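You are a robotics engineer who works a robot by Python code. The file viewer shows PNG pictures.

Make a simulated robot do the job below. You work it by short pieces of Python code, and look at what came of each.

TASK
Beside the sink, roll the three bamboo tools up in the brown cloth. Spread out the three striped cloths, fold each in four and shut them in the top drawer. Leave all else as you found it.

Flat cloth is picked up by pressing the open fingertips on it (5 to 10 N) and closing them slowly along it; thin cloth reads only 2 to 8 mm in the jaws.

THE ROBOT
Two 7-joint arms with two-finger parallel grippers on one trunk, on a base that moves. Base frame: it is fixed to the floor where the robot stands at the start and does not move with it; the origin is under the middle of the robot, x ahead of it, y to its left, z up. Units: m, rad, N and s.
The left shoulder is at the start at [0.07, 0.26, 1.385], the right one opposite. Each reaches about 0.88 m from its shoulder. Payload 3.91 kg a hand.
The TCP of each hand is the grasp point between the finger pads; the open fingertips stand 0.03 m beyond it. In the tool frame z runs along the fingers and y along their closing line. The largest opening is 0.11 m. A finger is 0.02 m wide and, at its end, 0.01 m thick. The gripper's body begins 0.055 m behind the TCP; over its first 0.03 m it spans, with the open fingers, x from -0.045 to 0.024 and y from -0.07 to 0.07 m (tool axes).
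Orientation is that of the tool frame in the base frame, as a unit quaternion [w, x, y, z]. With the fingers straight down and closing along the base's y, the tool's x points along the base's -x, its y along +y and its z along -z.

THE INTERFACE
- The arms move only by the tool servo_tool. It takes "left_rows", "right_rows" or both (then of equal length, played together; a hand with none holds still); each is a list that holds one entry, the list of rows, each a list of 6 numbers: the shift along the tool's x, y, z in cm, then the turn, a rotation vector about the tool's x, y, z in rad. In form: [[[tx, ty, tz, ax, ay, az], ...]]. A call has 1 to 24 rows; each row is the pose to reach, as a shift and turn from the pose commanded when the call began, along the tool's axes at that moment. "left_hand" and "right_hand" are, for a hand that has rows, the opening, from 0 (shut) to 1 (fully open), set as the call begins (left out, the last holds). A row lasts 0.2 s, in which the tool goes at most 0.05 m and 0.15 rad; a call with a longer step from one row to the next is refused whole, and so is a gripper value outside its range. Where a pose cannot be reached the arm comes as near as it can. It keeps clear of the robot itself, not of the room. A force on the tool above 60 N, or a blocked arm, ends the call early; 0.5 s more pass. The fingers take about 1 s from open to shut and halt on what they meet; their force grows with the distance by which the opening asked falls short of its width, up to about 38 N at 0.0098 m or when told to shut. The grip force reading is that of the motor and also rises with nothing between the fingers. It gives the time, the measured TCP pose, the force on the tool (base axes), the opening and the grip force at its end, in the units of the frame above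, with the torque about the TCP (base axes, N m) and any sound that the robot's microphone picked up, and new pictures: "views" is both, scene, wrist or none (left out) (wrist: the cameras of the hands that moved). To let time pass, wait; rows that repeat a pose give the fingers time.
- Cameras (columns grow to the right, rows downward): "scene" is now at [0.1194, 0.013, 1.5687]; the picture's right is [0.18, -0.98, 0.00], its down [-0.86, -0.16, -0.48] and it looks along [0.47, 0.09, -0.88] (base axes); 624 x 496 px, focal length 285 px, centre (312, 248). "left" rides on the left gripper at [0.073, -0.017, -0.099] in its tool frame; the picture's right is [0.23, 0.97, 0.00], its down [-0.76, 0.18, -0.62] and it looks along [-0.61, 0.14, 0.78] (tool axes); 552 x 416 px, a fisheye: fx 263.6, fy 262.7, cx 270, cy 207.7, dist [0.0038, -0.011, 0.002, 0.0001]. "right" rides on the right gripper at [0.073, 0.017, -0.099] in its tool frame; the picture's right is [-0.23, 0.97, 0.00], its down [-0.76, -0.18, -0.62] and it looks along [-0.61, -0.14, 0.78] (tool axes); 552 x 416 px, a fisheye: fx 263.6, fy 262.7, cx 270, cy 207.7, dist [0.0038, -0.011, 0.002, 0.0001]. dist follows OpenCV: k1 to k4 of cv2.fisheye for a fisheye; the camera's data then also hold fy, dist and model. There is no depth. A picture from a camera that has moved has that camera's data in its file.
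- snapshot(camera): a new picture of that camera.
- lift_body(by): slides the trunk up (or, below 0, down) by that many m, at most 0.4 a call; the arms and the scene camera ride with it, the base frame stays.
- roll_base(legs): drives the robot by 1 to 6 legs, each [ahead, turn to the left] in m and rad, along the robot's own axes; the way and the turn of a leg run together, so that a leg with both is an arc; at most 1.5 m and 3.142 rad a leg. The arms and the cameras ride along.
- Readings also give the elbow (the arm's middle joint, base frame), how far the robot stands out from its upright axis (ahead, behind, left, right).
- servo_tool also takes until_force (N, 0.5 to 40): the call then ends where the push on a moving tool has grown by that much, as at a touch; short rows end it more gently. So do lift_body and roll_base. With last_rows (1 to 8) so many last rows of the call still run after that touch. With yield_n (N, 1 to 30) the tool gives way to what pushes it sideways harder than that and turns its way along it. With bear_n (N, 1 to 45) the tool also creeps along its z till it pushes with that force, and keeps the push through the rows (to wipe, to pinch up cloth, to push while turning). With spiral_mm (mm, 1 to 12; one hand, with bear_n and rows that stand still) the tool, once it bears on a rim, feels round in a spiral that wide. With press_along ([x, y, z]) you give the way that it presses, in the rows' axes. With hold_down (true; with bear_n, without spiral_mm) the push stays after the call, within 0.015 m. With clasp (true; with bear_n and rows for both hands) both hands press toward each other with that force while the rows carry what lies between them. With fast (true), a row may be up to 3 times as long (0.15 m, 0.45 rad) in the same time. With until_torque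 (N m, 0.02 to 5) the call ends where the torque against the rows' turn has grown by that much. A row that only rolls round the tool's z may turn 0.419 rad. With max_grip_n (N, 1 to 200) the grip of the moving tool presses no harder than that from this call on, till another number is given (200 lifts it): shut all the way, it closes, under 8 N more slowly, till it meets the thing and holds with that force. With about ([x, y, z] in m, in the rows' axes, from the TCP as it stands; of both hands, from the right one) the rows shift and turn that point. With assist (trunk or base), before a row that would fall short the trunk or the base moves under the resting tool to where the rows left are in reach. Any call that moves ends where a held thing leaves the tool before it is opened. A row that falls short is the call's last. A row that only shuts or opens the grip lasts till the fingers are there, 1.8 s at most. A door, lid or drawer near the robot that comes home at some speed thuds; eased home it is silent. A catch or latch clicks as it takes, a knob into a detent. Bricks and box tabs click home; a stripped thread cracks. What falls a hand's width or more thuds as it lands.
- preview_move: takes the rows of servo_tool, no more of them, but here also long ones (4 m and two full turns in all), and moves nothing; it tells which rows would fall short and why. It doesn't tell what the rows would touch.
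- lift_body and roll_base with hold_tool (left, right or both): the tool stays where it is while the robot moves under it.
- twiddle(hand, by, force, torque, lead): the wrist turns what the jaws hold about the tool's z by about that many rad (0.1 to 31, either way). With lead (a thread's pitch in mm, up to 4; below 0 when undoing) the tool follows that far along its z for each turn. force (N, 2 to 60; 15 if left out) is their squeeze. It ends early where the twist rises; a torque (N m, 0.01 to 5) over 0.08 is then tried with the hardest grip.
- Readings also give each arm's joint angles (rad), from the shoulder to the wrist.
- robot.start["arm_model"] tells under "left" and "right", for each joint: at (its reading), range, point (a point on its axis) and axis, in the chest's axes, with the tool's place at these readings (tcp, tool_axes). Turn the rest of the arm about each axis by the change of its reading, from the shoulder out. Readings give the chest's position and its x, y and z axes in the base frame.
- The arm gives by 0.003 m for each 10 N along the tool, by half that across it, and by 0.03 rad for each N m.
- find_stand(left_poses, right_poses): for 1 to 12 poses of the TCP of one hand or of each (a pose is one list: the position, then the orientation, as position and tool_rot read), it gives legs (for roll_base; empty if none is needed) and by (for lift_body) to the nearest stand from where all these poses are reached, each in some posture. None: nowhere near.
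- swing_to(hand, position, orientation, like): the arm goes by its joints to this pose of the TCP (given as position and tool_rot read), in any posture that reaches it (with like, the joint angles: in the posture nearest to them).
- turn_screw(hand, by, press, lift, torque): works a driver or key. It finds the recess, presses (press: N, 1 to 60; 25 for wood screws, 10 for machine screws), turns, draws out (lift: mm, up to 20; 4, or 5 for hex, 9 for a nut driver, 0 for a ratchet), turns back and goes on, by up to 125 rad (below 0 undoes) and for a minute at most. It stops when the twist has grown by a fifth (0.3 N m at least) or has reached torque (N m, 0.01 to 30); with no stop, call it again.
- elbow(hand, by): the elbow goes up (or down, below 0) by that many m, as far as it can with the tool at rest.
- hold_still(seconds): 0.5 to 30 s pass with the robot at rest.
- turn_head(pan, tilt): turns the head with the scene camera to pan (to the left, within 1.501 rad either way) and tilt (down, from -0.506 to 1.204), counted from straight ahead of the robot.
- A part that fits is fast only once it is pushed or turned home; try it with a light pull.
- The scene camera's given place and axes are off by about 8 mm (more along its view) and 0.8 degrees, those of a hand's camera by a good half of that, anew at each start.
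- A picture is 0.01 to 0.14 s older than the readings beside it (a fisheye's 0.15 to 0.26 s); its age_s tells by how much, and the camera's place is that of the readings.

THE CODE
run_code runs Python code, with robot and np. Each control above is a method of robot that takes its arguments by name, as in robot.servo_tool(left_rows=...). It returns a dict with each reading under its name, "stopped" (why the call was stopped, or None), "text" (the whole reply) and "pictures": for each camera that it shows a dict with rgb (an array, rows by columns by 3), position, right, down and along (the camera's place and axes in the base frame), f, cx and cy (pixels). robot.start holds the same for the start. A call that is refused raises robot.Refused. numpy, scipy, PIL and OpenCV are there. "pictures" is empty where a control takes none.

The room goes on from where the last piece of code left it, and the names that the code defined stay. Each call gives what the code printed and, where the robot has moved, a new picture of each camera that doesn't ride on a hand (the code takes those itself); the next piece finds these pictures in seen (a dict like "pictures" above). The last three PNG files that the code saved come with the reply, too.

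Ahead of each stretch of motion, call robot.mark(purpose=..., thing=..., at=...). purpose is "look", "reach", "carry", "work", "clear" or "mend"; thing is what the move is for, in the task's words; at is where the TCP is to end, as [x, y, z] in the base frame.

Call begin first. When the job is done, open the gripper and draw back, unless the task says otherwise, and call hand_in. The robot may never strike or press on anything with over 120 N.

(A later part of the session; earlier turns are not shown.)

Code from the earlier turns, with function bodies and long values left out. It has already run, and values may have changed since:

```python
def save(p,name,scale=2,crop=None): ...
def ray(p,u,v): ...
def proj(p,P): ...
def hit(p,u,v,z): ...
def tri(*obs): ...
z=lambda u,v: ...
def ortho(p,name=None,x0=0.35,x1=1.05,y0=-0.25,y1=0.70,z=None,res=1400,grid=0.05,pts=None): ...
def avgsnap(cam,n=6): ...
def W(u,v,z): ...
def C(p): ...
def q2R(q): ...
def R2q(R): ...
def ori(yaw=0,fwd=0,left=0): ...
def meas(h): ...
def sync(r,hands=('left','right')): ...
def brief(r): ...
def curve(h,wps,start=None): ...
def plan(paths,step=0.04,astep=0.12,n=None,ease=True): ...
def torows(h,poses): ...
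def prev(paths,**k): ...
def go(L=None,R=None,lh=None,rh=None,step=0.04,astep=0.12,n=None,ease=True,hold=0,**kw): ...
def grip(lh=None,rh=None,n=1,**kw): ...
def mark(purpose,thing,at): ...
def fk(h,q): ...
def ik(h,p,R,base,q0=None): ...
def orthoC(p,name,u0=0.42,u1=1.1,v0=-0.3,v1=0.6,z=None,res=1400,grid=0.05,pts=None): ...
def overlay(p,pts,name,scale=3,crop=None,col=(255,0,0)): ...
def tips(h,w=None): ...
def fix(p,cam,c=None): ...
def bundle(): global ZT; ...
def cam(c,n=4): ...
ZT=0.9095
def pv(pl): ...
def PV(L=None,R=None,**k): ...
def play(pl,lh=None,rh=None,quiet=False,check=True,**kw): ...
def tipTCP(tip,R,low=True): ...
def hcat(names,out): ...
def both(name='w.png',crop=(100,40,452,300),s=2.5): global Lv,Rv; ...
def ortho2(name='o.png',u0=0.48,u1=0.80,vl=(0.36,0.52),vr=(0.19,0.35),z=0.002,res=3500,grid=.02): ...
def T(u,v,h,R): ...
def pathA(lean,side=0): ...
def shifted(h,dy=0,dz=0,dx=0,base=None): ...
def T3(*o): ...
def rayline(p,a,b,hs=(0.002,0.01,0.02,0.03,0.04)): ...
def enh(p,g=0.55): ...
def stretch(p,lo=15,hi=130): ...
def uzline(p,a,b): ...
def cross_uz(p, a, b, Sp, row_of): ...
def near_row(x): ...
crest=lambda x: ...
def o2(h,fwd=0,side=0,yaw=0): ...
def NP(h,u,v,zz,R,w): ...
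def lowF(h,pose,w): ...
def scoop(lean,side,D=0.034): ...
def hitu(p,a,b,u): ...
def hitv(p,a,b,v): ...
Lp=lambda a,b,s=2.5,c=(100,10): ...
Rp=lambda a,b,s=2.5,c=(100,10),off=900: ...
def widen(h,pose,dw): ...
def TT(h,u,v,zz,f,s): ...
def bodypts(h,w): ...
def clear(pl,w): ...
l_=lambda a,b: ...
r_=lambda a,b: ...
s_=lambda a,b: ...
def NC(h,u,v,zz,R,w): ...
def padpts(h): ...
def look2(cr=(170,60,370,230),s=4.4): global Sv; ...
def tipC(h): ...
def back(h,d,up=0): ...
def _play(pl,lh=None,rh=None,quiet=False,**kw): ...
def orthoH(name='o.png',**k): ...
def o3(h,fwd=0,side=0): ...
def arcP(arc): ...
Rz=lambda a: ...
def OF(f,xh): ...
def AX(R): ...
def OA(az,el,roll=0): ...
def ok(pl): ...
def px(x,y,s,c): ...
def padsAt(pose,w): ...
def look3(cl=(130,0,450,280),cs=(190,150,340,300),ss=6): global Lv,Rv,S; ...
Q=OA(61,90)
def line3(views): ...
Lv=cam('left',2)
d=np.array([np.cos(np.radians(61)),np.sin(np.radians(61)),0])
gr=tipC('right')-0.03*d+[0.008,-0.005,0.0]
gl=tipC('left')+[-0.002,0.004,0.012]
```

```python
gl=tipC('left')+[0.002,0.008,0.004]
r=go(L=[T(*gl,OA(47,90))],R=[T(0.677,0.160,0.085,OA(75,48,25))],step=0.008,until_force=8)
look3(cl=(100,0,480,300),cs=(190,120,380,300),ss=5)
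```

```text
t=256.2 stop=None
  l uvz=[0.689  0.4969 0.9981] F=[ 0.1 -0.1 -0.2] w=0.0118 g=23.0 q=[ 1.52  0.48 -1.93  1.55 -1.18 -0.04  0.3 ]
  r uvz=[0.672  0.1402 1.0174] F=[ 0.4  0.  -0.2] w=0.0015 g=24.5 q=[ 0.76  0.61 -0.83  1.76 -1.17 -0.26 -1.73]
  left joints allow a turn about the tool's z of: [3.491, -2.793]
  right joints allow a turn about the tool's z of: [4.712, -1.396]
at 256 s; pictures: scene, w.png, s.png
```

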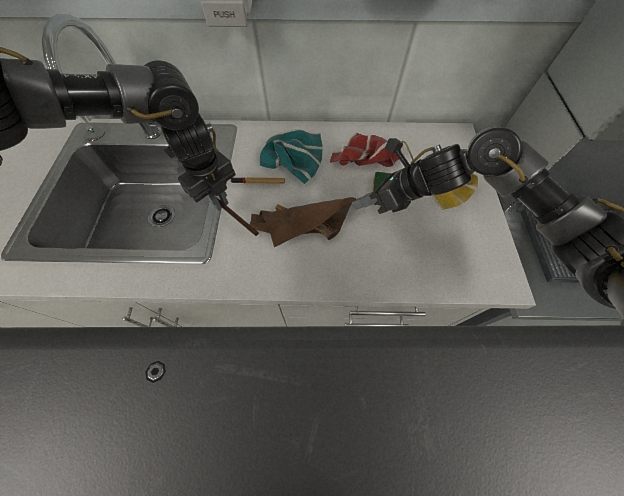

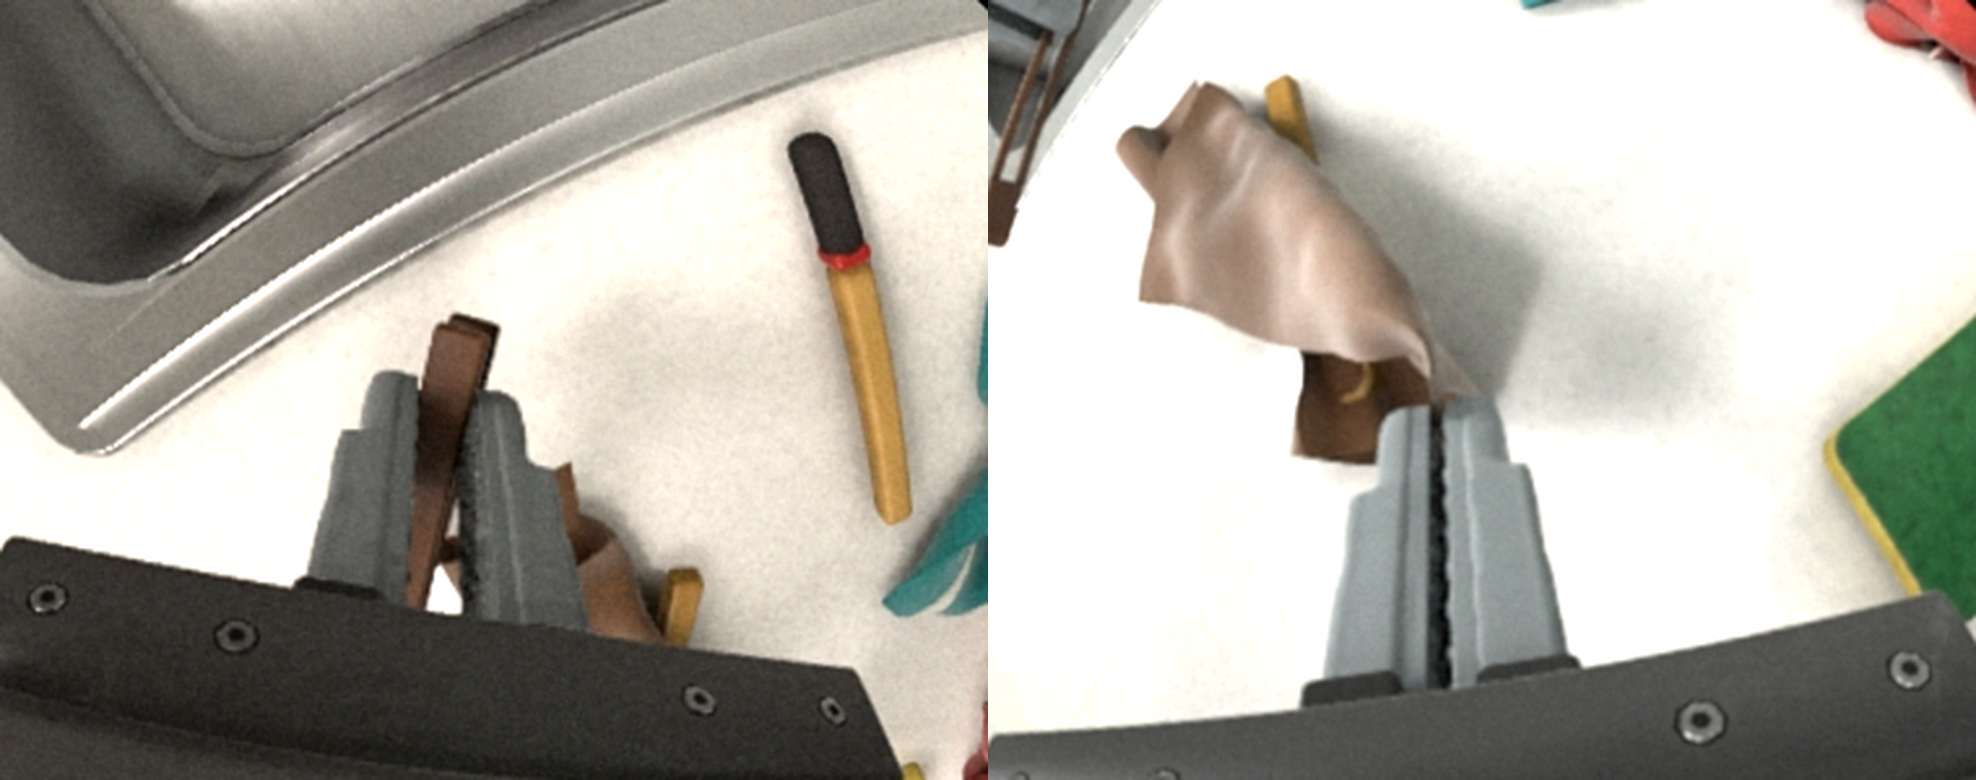

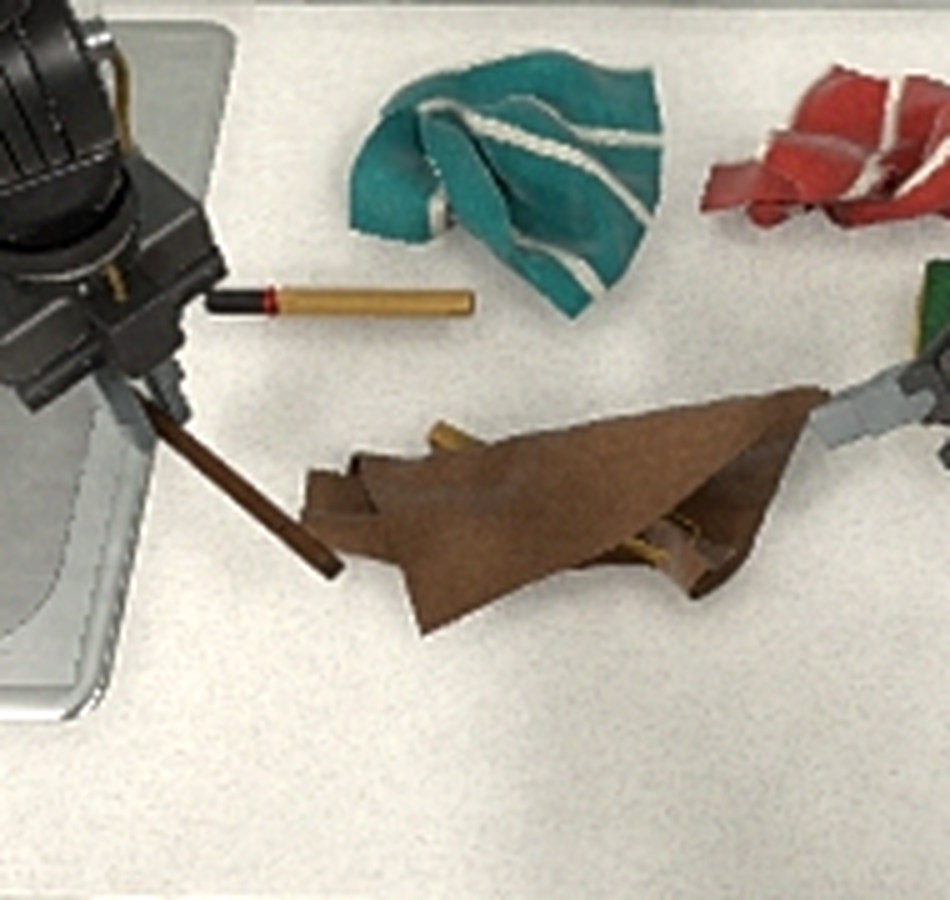

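```python
mark('mend','bamboo tongs',T(0.778,0.475,0.012,ori(-90,0,9))[0])
r=go(L=[T(0.74,0.49,0.06,ori(-108,0,4)),T(0.778,0.478,0.028,ori(-90,2,9))],step=0.03)
Rv=cam('right',2);S=cam('scene',2)
r=go(L=[T(0.778,0.478,0.008,ori(-90,2,9))],step=0.005,until_force=2.5)
print(tipC('left'))
look3(cl=(100,0,480,300),cs=(190,120,380,300),ss=5)
```

```text
t=259.0 stop=None
  l uvz=[0.7774 0.4738 0.9675] F=[0.  0.  0.1] w=0.0118 g=23.3 q=[ 1.44  0.15 -2.    0.93 -1.22  0.02  0.81]
  r uvz=[0.6718 0.1405 1.0175] F=[ 0.3  0.2 -0.4] w=0.0015 g=24.5 q=[ 0.76  0.61 -0.84  1.76 -1.17 -0.26 -1.73]
  left joints allow a turn about the tool's z of: [4.189, -2.443]
t=260.8 stop=stopped in row 6 (left hand): the force on the tool changed by as much as was asked; the commanded pose now lies on the row's line, as far along as the tool got
  l uvz=[0.7771 0.4729 0.9506] F=[ 0.1 -0.   0.6] w=0.0114 g=22.8 q=[ 1.41  0.13 -2.01  0.88 -1.2   0.02  0.78]
  r uvz=[0.6717 0.1403 1.0173] F=[ 0.4  0.1 -0.4] w=0.0015 g=24.5 q=[ 0.76  0.61 -0.84  1.76 -1.17 -0.26 -1.73]
  left joints allow a turn about the tool's z of: [4.014, -2.618]
  stopped in row 6 (left hand): the force on the tool changed by as much as was asked; the commanded pose now lies on the row's line, as far along as the tool got
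[0.7783 0.4778 0.0115]
at 261 s; pictures: scene, w.png, s.png
```

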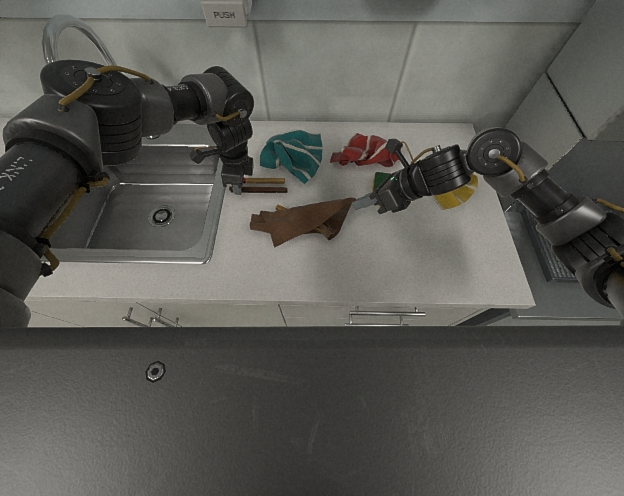

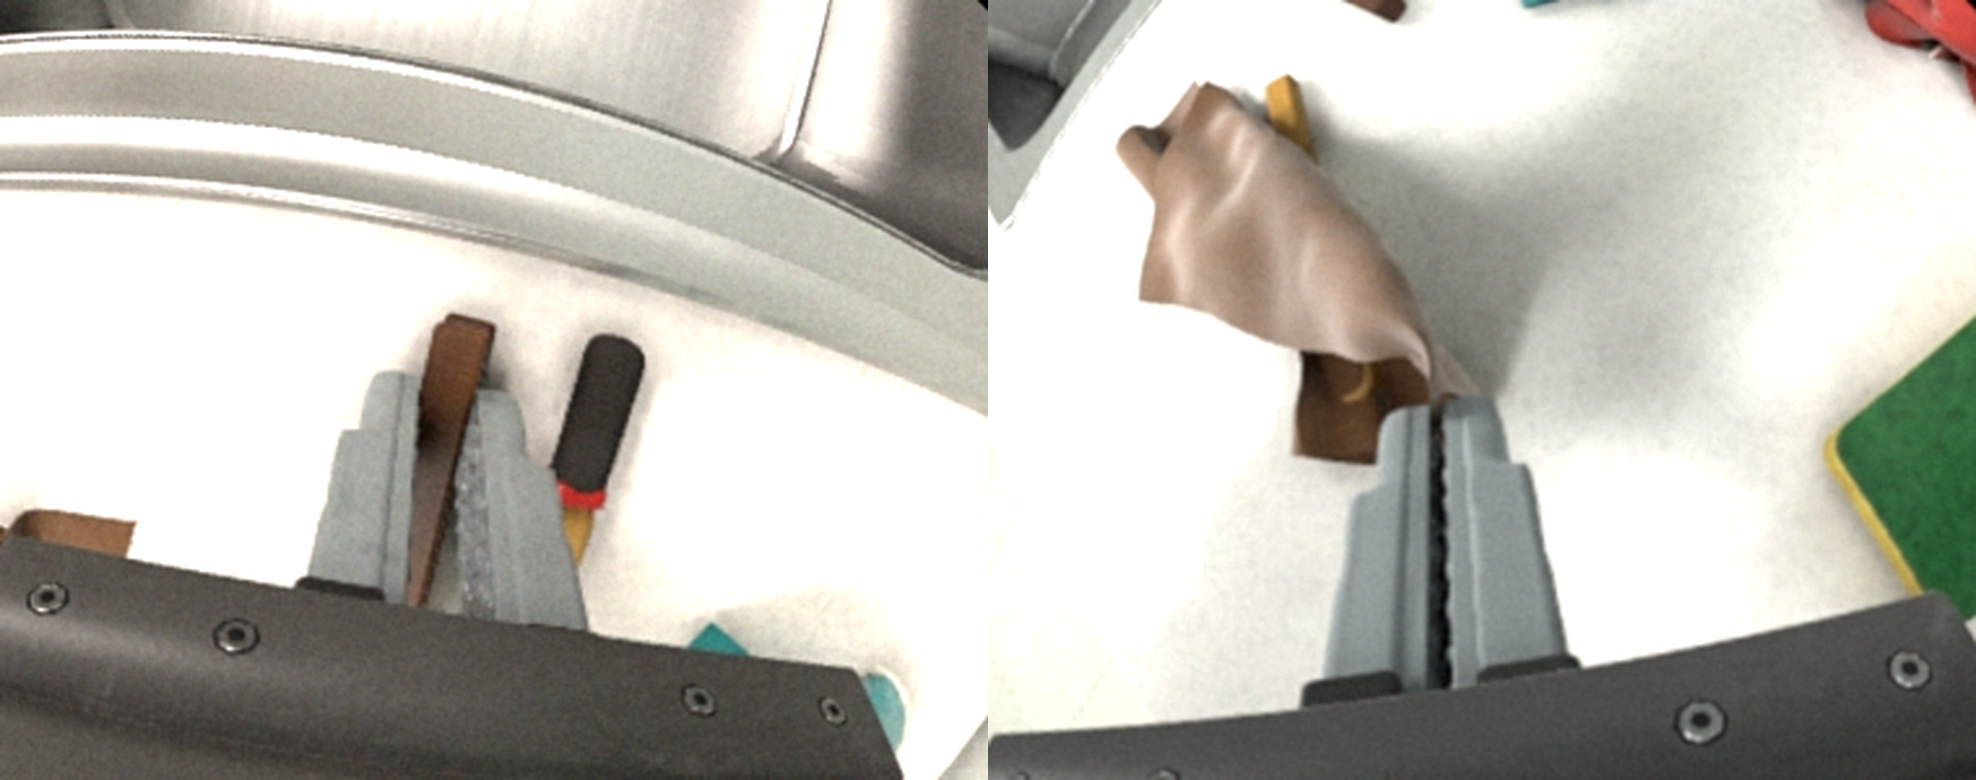

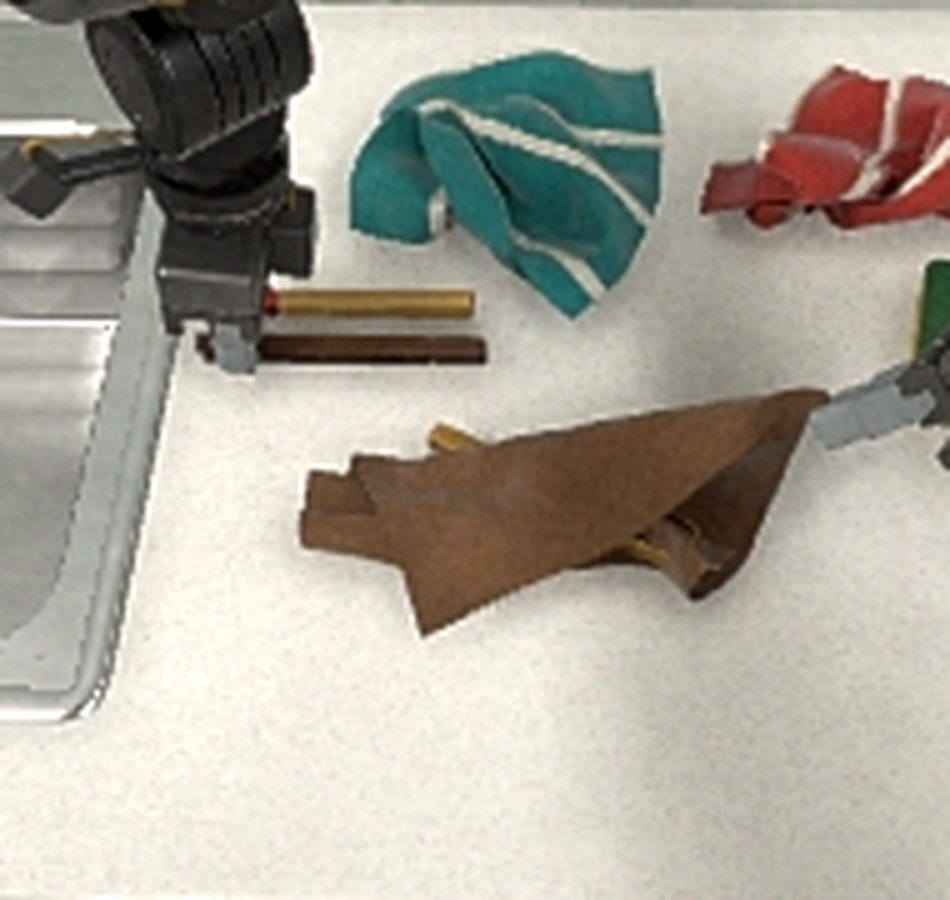

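```python
cL=(100,0);cS=(190,120)
a=T3((Rv,*px(1280-988,82,2.6,cL)),(S,*px(436,430,5,cS)));b=T3((Rv,*px(1356-988,402,2.6,cL)),(S,*px(680,552,5,cS)))
az=np.degrees(np.arctan2(*(a[0]-b[0])[[1,0]]));print(a,b,az)
d=(a[0]-b[0]);d[2]=0;d/=np.linalg.norm(d)
g=a[0]-0.013*d;Q=OA(az,90)
r=grip(lh=0.028,n=1,check=False)
mark('mend','bamboo scoop',T(g[0],g[1],0.003,Q)[0])
r=go(L=[T(0.776,0.474,0.04,ori(-90,2,7)),T(0.74,0.42,0.065,ori(-105)),T(g[0],g[1],0.05,Q)],step=0.035)
look3(cl=(100,0,480,300),cs=(190,120,380,300),ss=5)
```

```text
(array([0.7226, 0.364 , 0.0085]), [0.001, 0.001]) (array([0.6463, 0.2277, 0.0083]), [0.0032, 0.0032]) 60.76013472995258
t=261.4 stop=None
  l uvz=[0.7773 0.4729 0.9503] F=[ 0.3 -0.1  0.4] w=0.0285 g=0.0 q=[ 1.41  0.13 -2.01  0.88 -1.2   0.02  0.78]
  r uvz=[0.6719 0.1403 1.0174] F=[ 0.6  0.  -0.4] w=0.0015 g=24.1 q=[ 0.76  0.61 -0.84  1.76 -1.17 -0.26 -1.73]
  left joints allow a turn about the tool's z of: [4.014, -2.618]
t=263.3 stop=None
  l uvz=[0.7171 0.3528 0.9902] F=[0.  0.2 0.2] w=0.0285 g=0.0 q=[ 1.48  0.1  -1.91  1.22 -1.22  0.04  0.61]
  r uvz=[0.6719 0.1407 1.0175] F=[ 0.3  0.1 -0.3] w=0.0015 g=24.2 q=[ 0.76  0.61 -0.84  1.76 -1.17 -0.26 -1.73]
  left joints allow a turn about the tool's z of: [4.014, -2.443]
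at 263 s; pictures: scene, w.png, s.png
```

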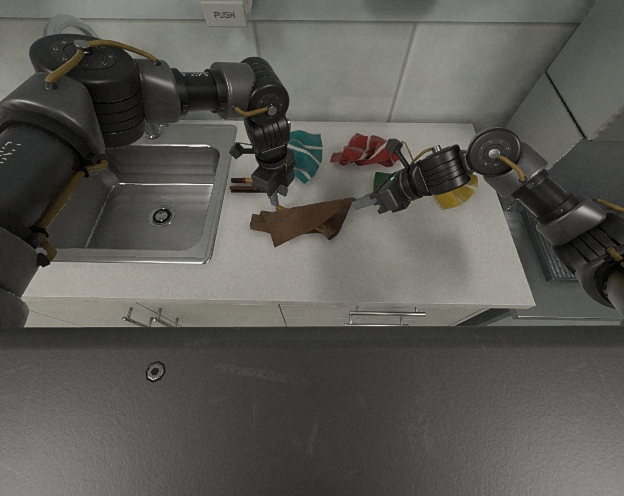

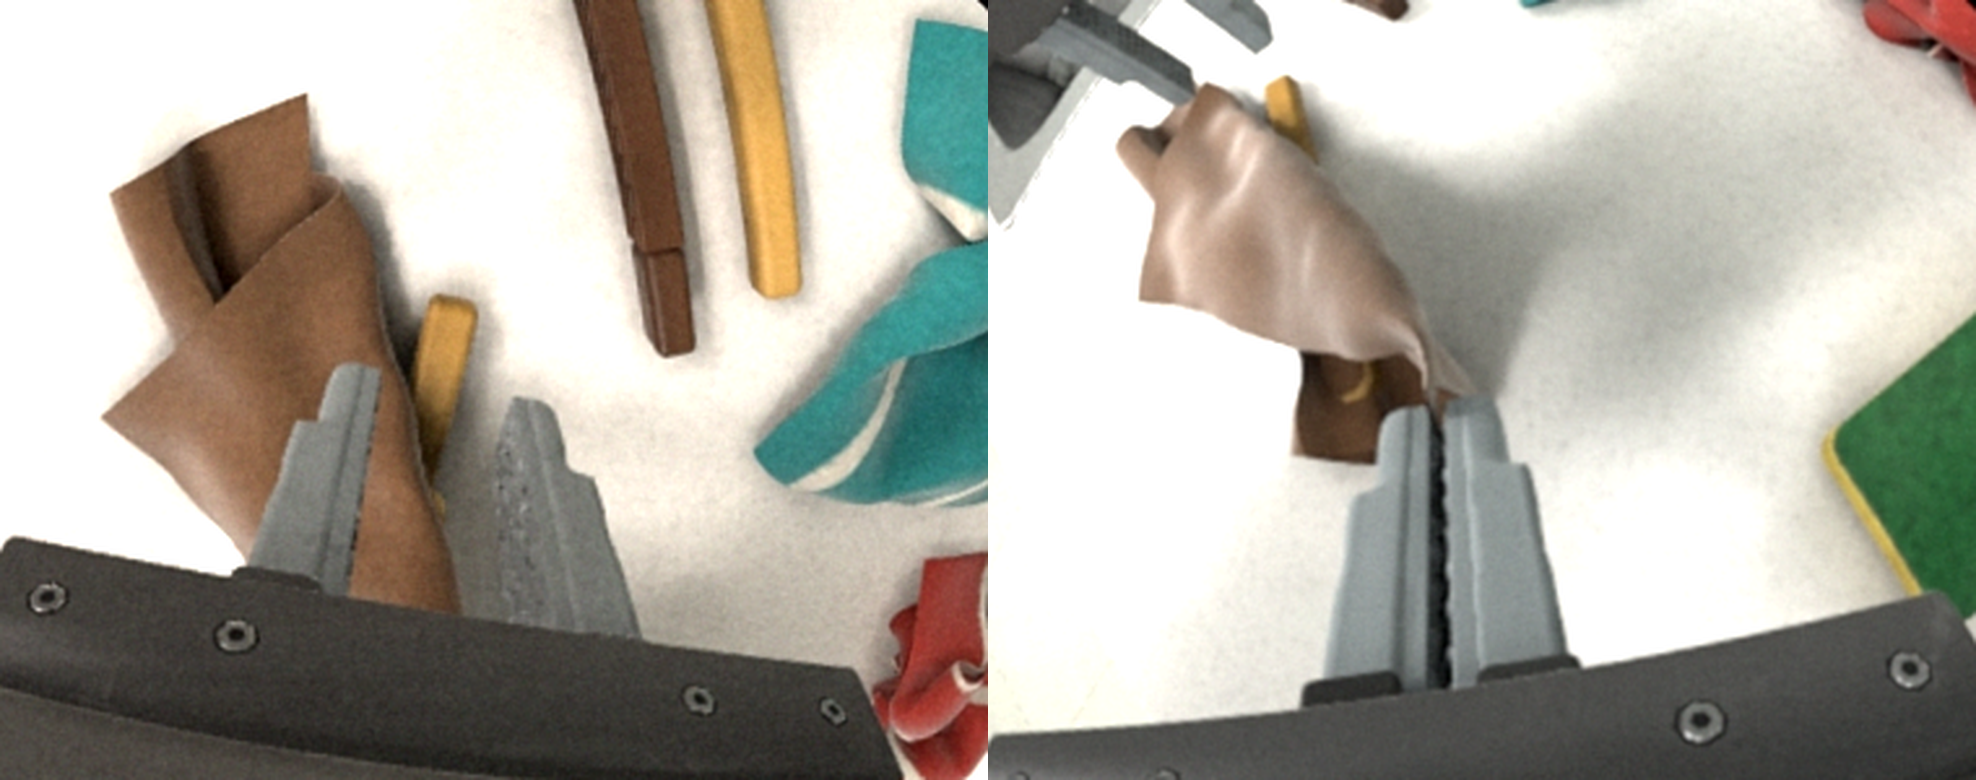

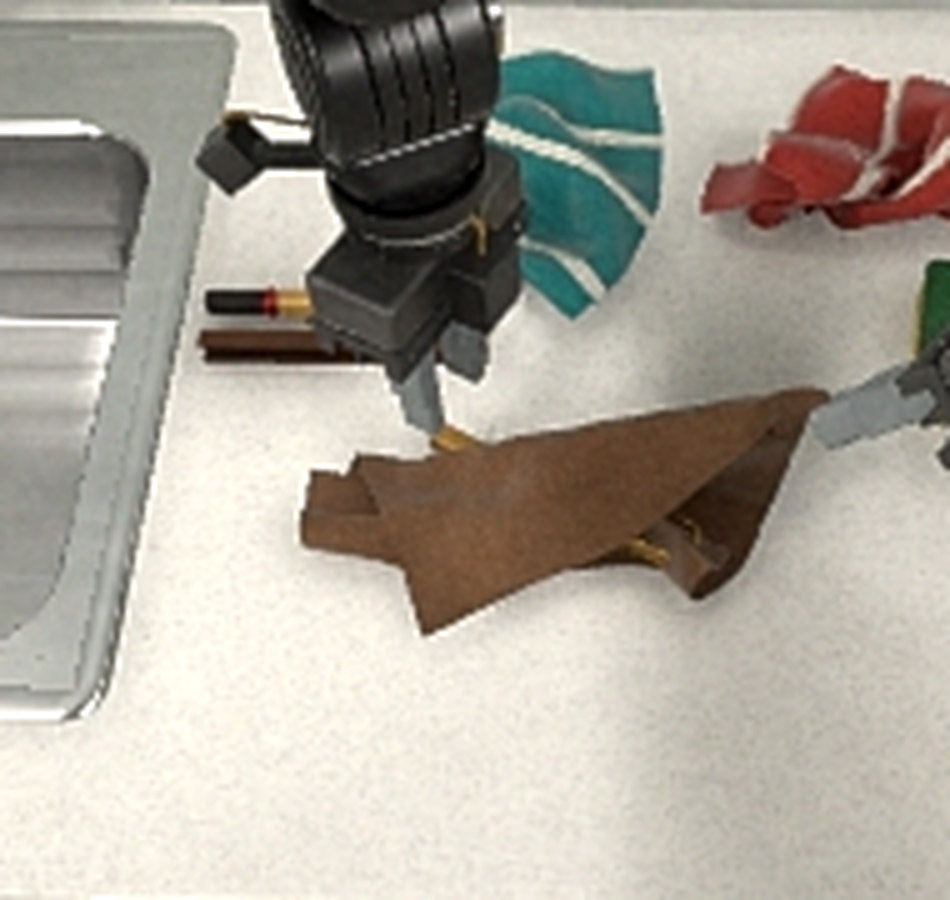

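```python
e=C(hit(Lv,*px(454,299,2.6,cL),ZT+0.0085));e2=C(hit(Lv,*px(440,390,2.6,cL),ZT+0.0085));print(e,e2,np.degrees(np.arctan2(*(e-e2)[[1,0]])))
g=e-0.010*d+np.array([0.875,-0.485,0])*0.001
r=go(L=[T(g[0]+0.002,g[1]-0.001,0.025,Q),T(g[0],g[1],0.002,Q)],lh=0.024,step=0.015)
Lv=cam('left',2);save(stretch(Lv,5,130),'a.png',3,(150,30,410,260))
r=grip(lh=0.0,n=1,check=False)
Lv=cam('left',2);save(stretch(Lv,5,130),'b.png',3,(150,30,410,260));hcat(['a.png','b.png'],'w.png')
```

```text
[0.7244 0.3658 0.918 ] [0.7132 0.34   0.918 ] 66.5339241303261
t=264.9 stop=None
  l uvz=[0.7215 0.3567 0.9421] F=[-0.2 -0.4  0.3] w=0.0236 g=0.1 q=[ 1.4   0.06 -1.98  1.1  -1.13  0.04  0.55]
  r uvz=[0.6719 0.1402 1.0174] F=[ 0.4  0.1 -0.4] w=0.0015 g=24.6 q=[ 0.76  0.61 -0.84  1.76 -1.17 -0.26 -1.73]
  left joints allow a turn about the tool's z of: [3.84, -2.618]
t=266.4 stop=None
  l uvz=[0.7211 0.3573 0.9421] F=[-0.  -0.1  0.4] w=0.0129 g=22.9 q=[ 1.4   0.07 -1.98  1.1  -1.13  0.04  0.55]
  r uvz=[0.6718 0.1401 1.0174] F=[ 0.5  0.  -0.4] w=0.0015 g=24.5 q=[ 0.76  0.61 -0.84  1.76 -1.17 -0.26 -1.73]
  left joints allow a turn about the tool's z of: [3.84, -2.618]
at 267 s; pictures: scene, w.png
```

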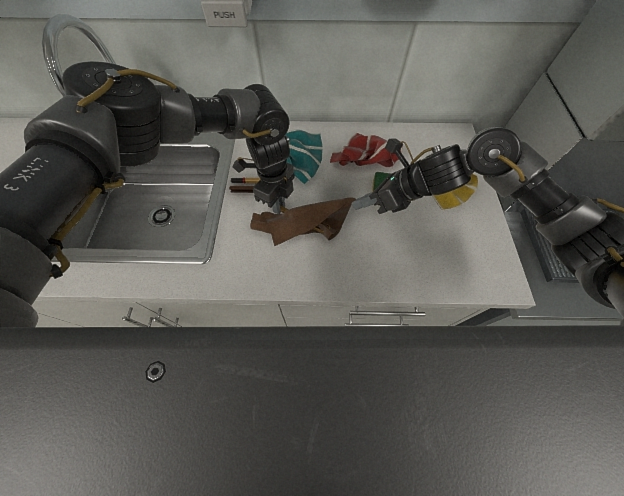

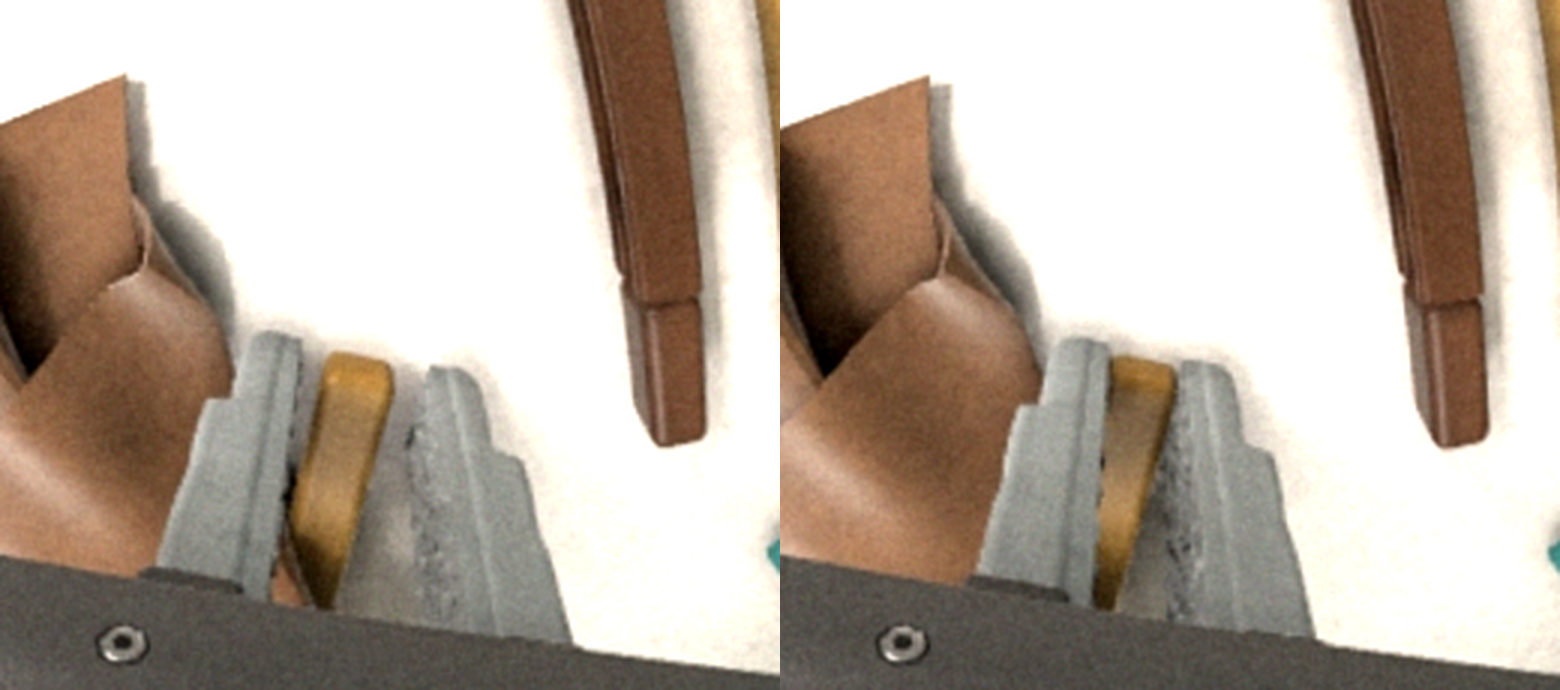

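```python
r=go(L=[T(0.735,0.39,0.008,OA(68,90)),T(0.742,0.435,0.010,OA(78,90))],R=[T(0.665,0.160,0.12,OA(75,48,25)),T(0.655,0.165,0.16,OA(75,48,25))],step=0.012,until_force=8)
look3(cl=(100,0,480,300),cs=(190,120,380,300),ss=5)
```

```text
t=270.7 stop=stopped in row 8 (right hand): the force on the tool changed by as much as was asked; the commanded pose now lies on the row's line, as far along as the tool got
  l uvz=[0.7405 0.4296 0.9502] F=[-1.7 -4.4  3.1] w=0.0129 g=23.6 q=[ 1.4   0.23 -1.92  1.13 -1.13  0.02  0.67]
  r uvz=[0.6501 0.1478 1.0894] F=[ 2.3  4.6 -3.6] w=0.0015 g=24.7 q=[ 0.94  0.67 -0.94  1.98 -1.2  -0.22 -1.43]
  left joints allow a turn about the tool's z of: [4.014, -2.443]
  right joints allow a turn about the tool's z of: [4.363, -1.571]
  stopped in row 8 (right hand): the force on the tool changed by as much as was asked; the commanded pose now lies on the row's line, as far along as the tool got
at 271 s; pictures: scene, w.png, s.png
```

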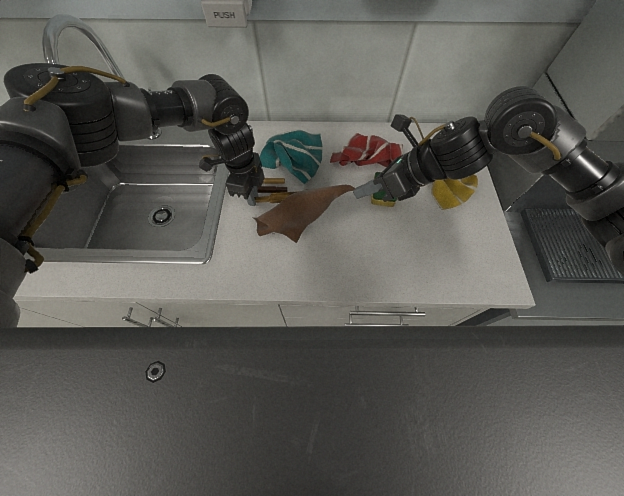

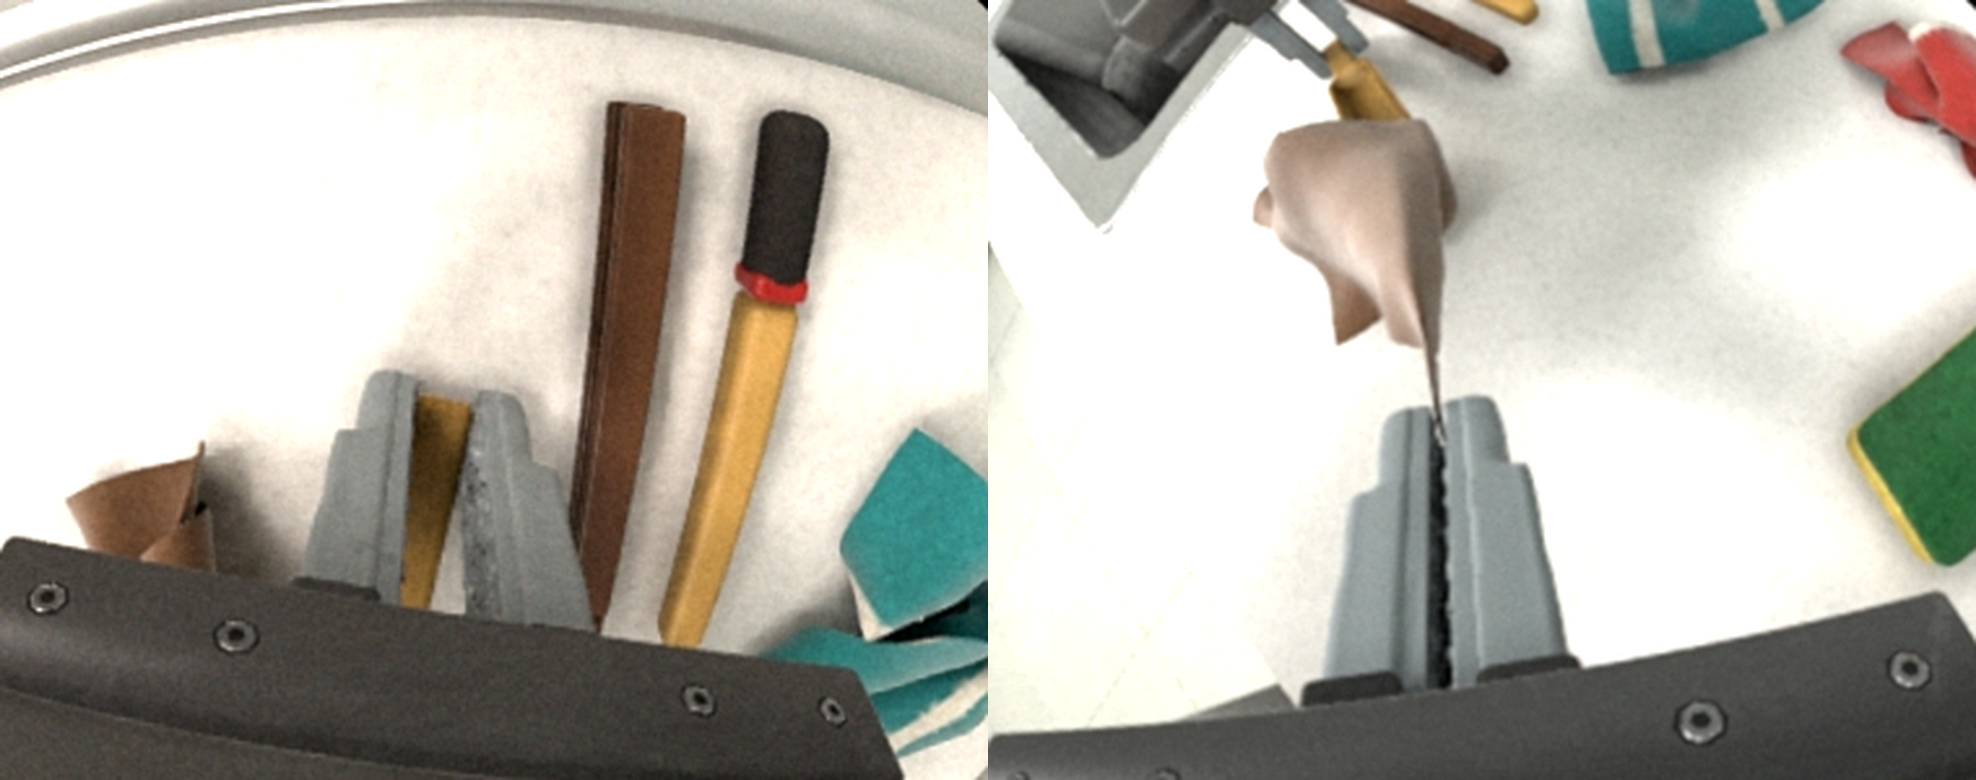

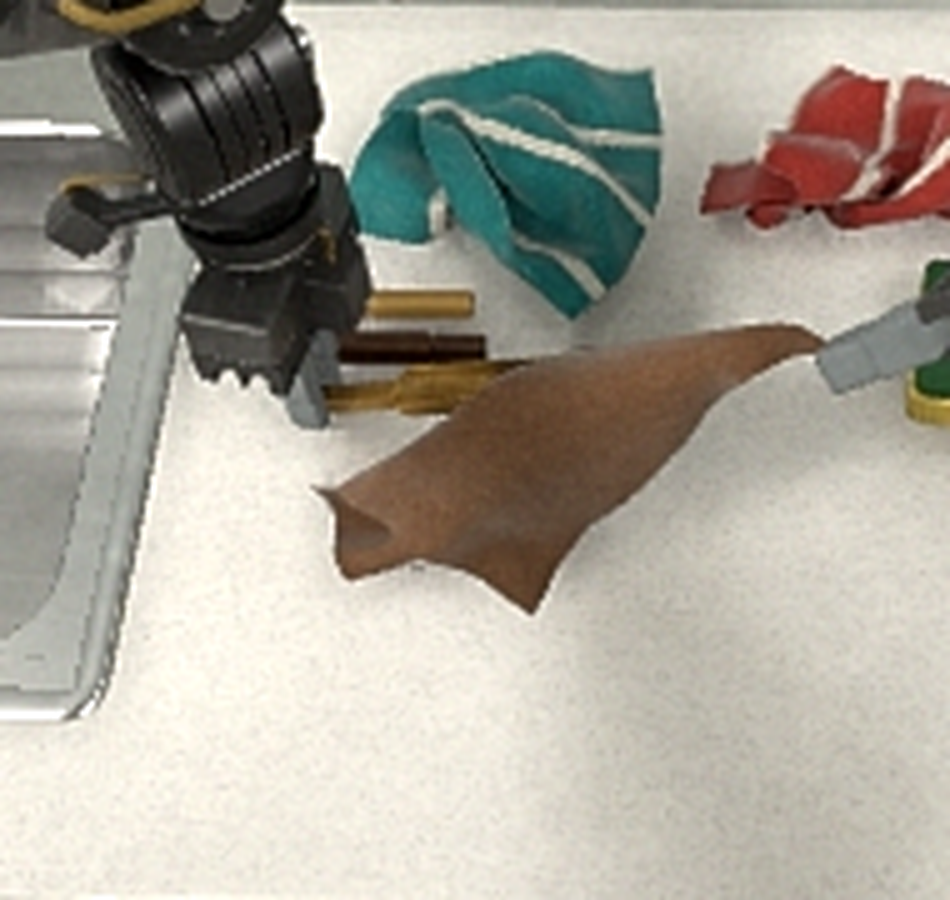

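```python
r=go(R=[T(0.66,0.23,0.185,OA(75,48,25)),T(0.675,0.29,0.215,OA(72,46,25)),T(0.675,0.305,0.25,OA(70,44,25))],step=0.02,until_force=8)
look3(cl=(100,0,480,300),cs=(190,120,380,300),ss=5)
```

```text
t=278.2 stop=None
  l uvz=[0.7406 0.4311 0.9499] F=[-0.6 -0.2  2.6] w=0.0129 g=22.6 q=[ 1.41  0.23 -1.92  1.13 -1.14  0.02  0.68]
  r uvz=[0.6674 0.2823 1.1813] F=[ 1.2  0.3 -2.8] w=0.0015 g=24.1 q=[ 1.21  0.37 -1.06  1.94 -1.22 -0.36 -1.04]
  right joints allow a turn about the tool's z of: [4.014, -1.92]
at 279 s; pictures: scene, w.png, s.png
```

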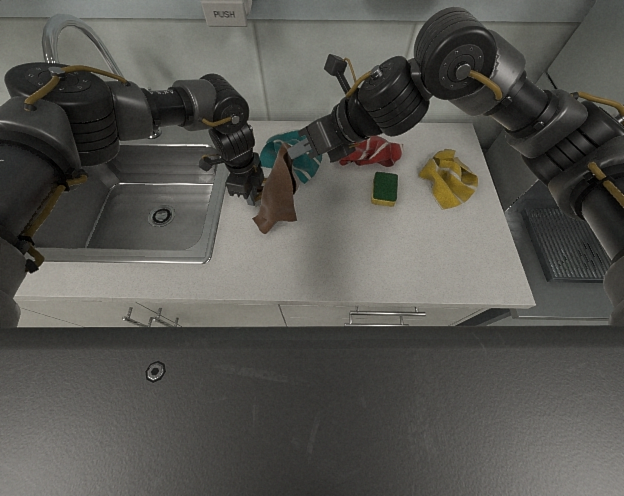

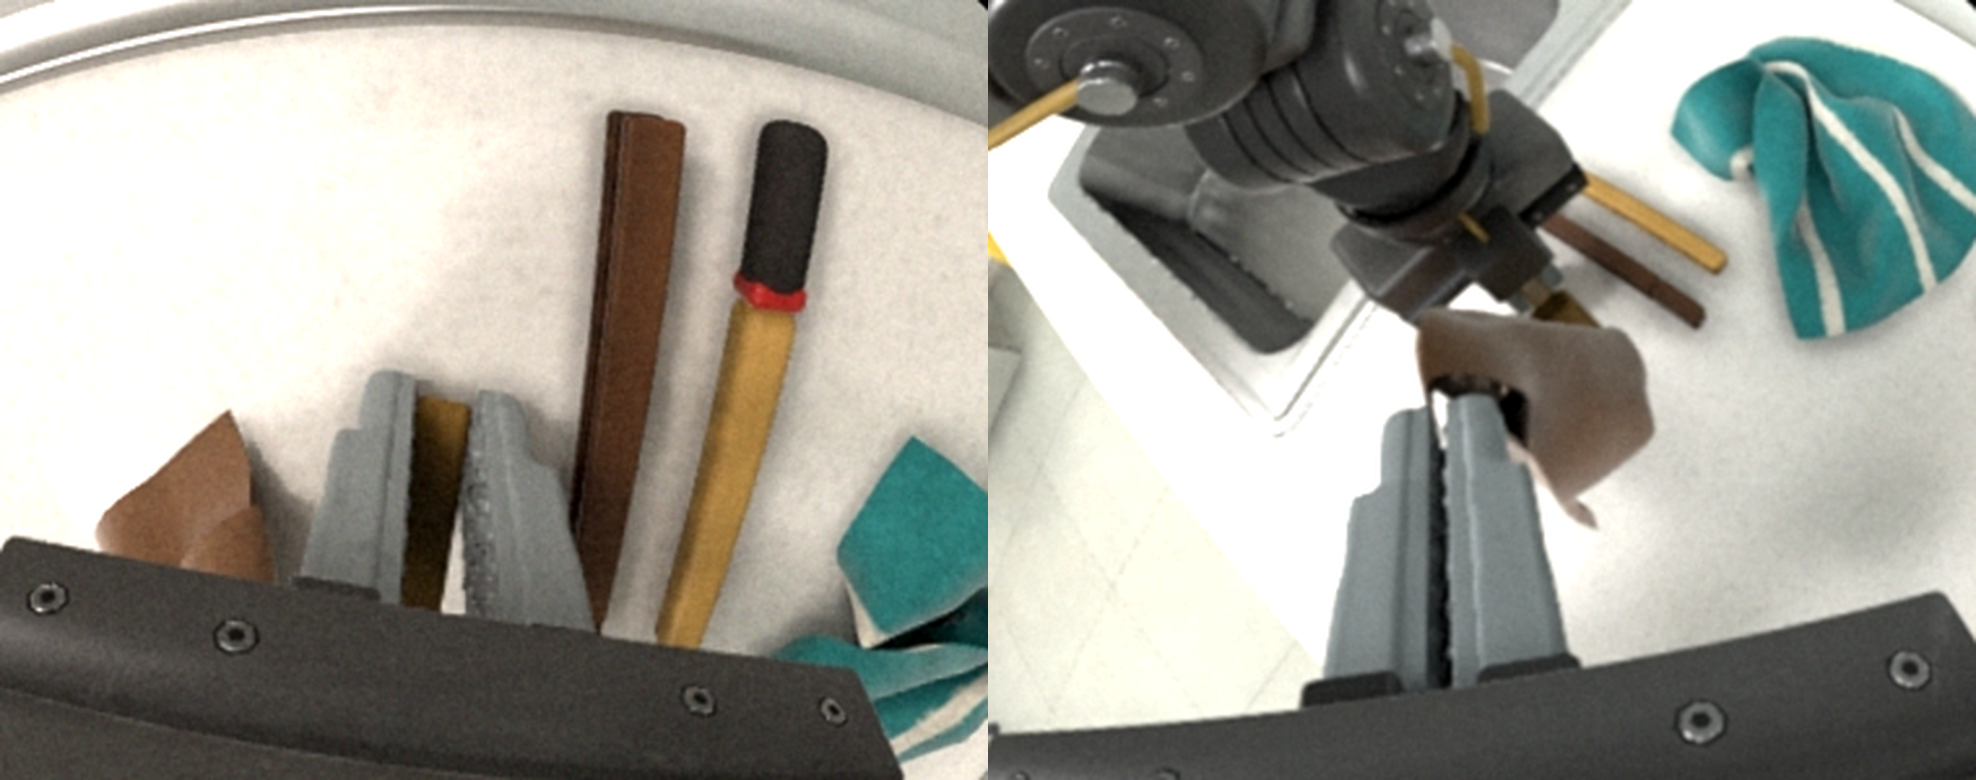

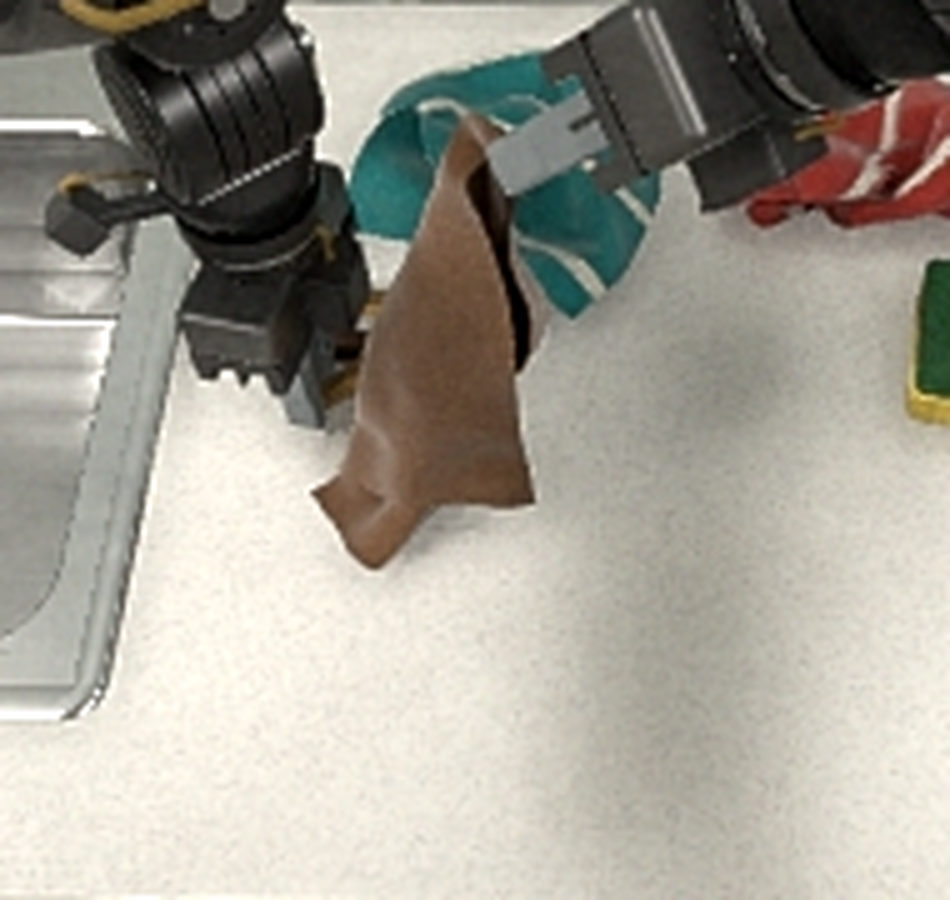

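```python
Lp_=[T(0.725,0.445,0.06,OA(80,82)),T(0.69,0.455,0.17,OA(85,68))]
Rp_=[T(0.665,0.25,0.25,OA(72,44,25)),T(0.665,0.185,0.26,OA(78,40,25))]
pl=plan({'left':Lp_,'right':Rp_},step=0.025);print(ok(pl))
r=play(pl,until_force=8)
look3(cl=(100,0,480,300),cs=(190,90,380,270),ss=5)
```

```text
OK
t=286.3 stop=None
  l uvz=[0.6888 0.4424 1.1064] F=[ 0.9 -0.9 -0.2] w=0.0129 g=22.9 q=[ 1.88  0.04 -2.25  1.59 -1.31  0.22  1.33]
  r uvz=[0.6605 0.1597 1.1901] F=[ 0.7  0.7 -0.4] w=0.0015 g=24.4 q=[ 1.12  0.71 -0.92  2.03 -1.15 -0.03 -1.32]
  left joints allow a turn about the tool's z of: [4.363, -1.571]
  right joints allow a turn about the tool's z of: [4.363, -1.745]
at 287 s; pictures: scene, w.png, s.png
```

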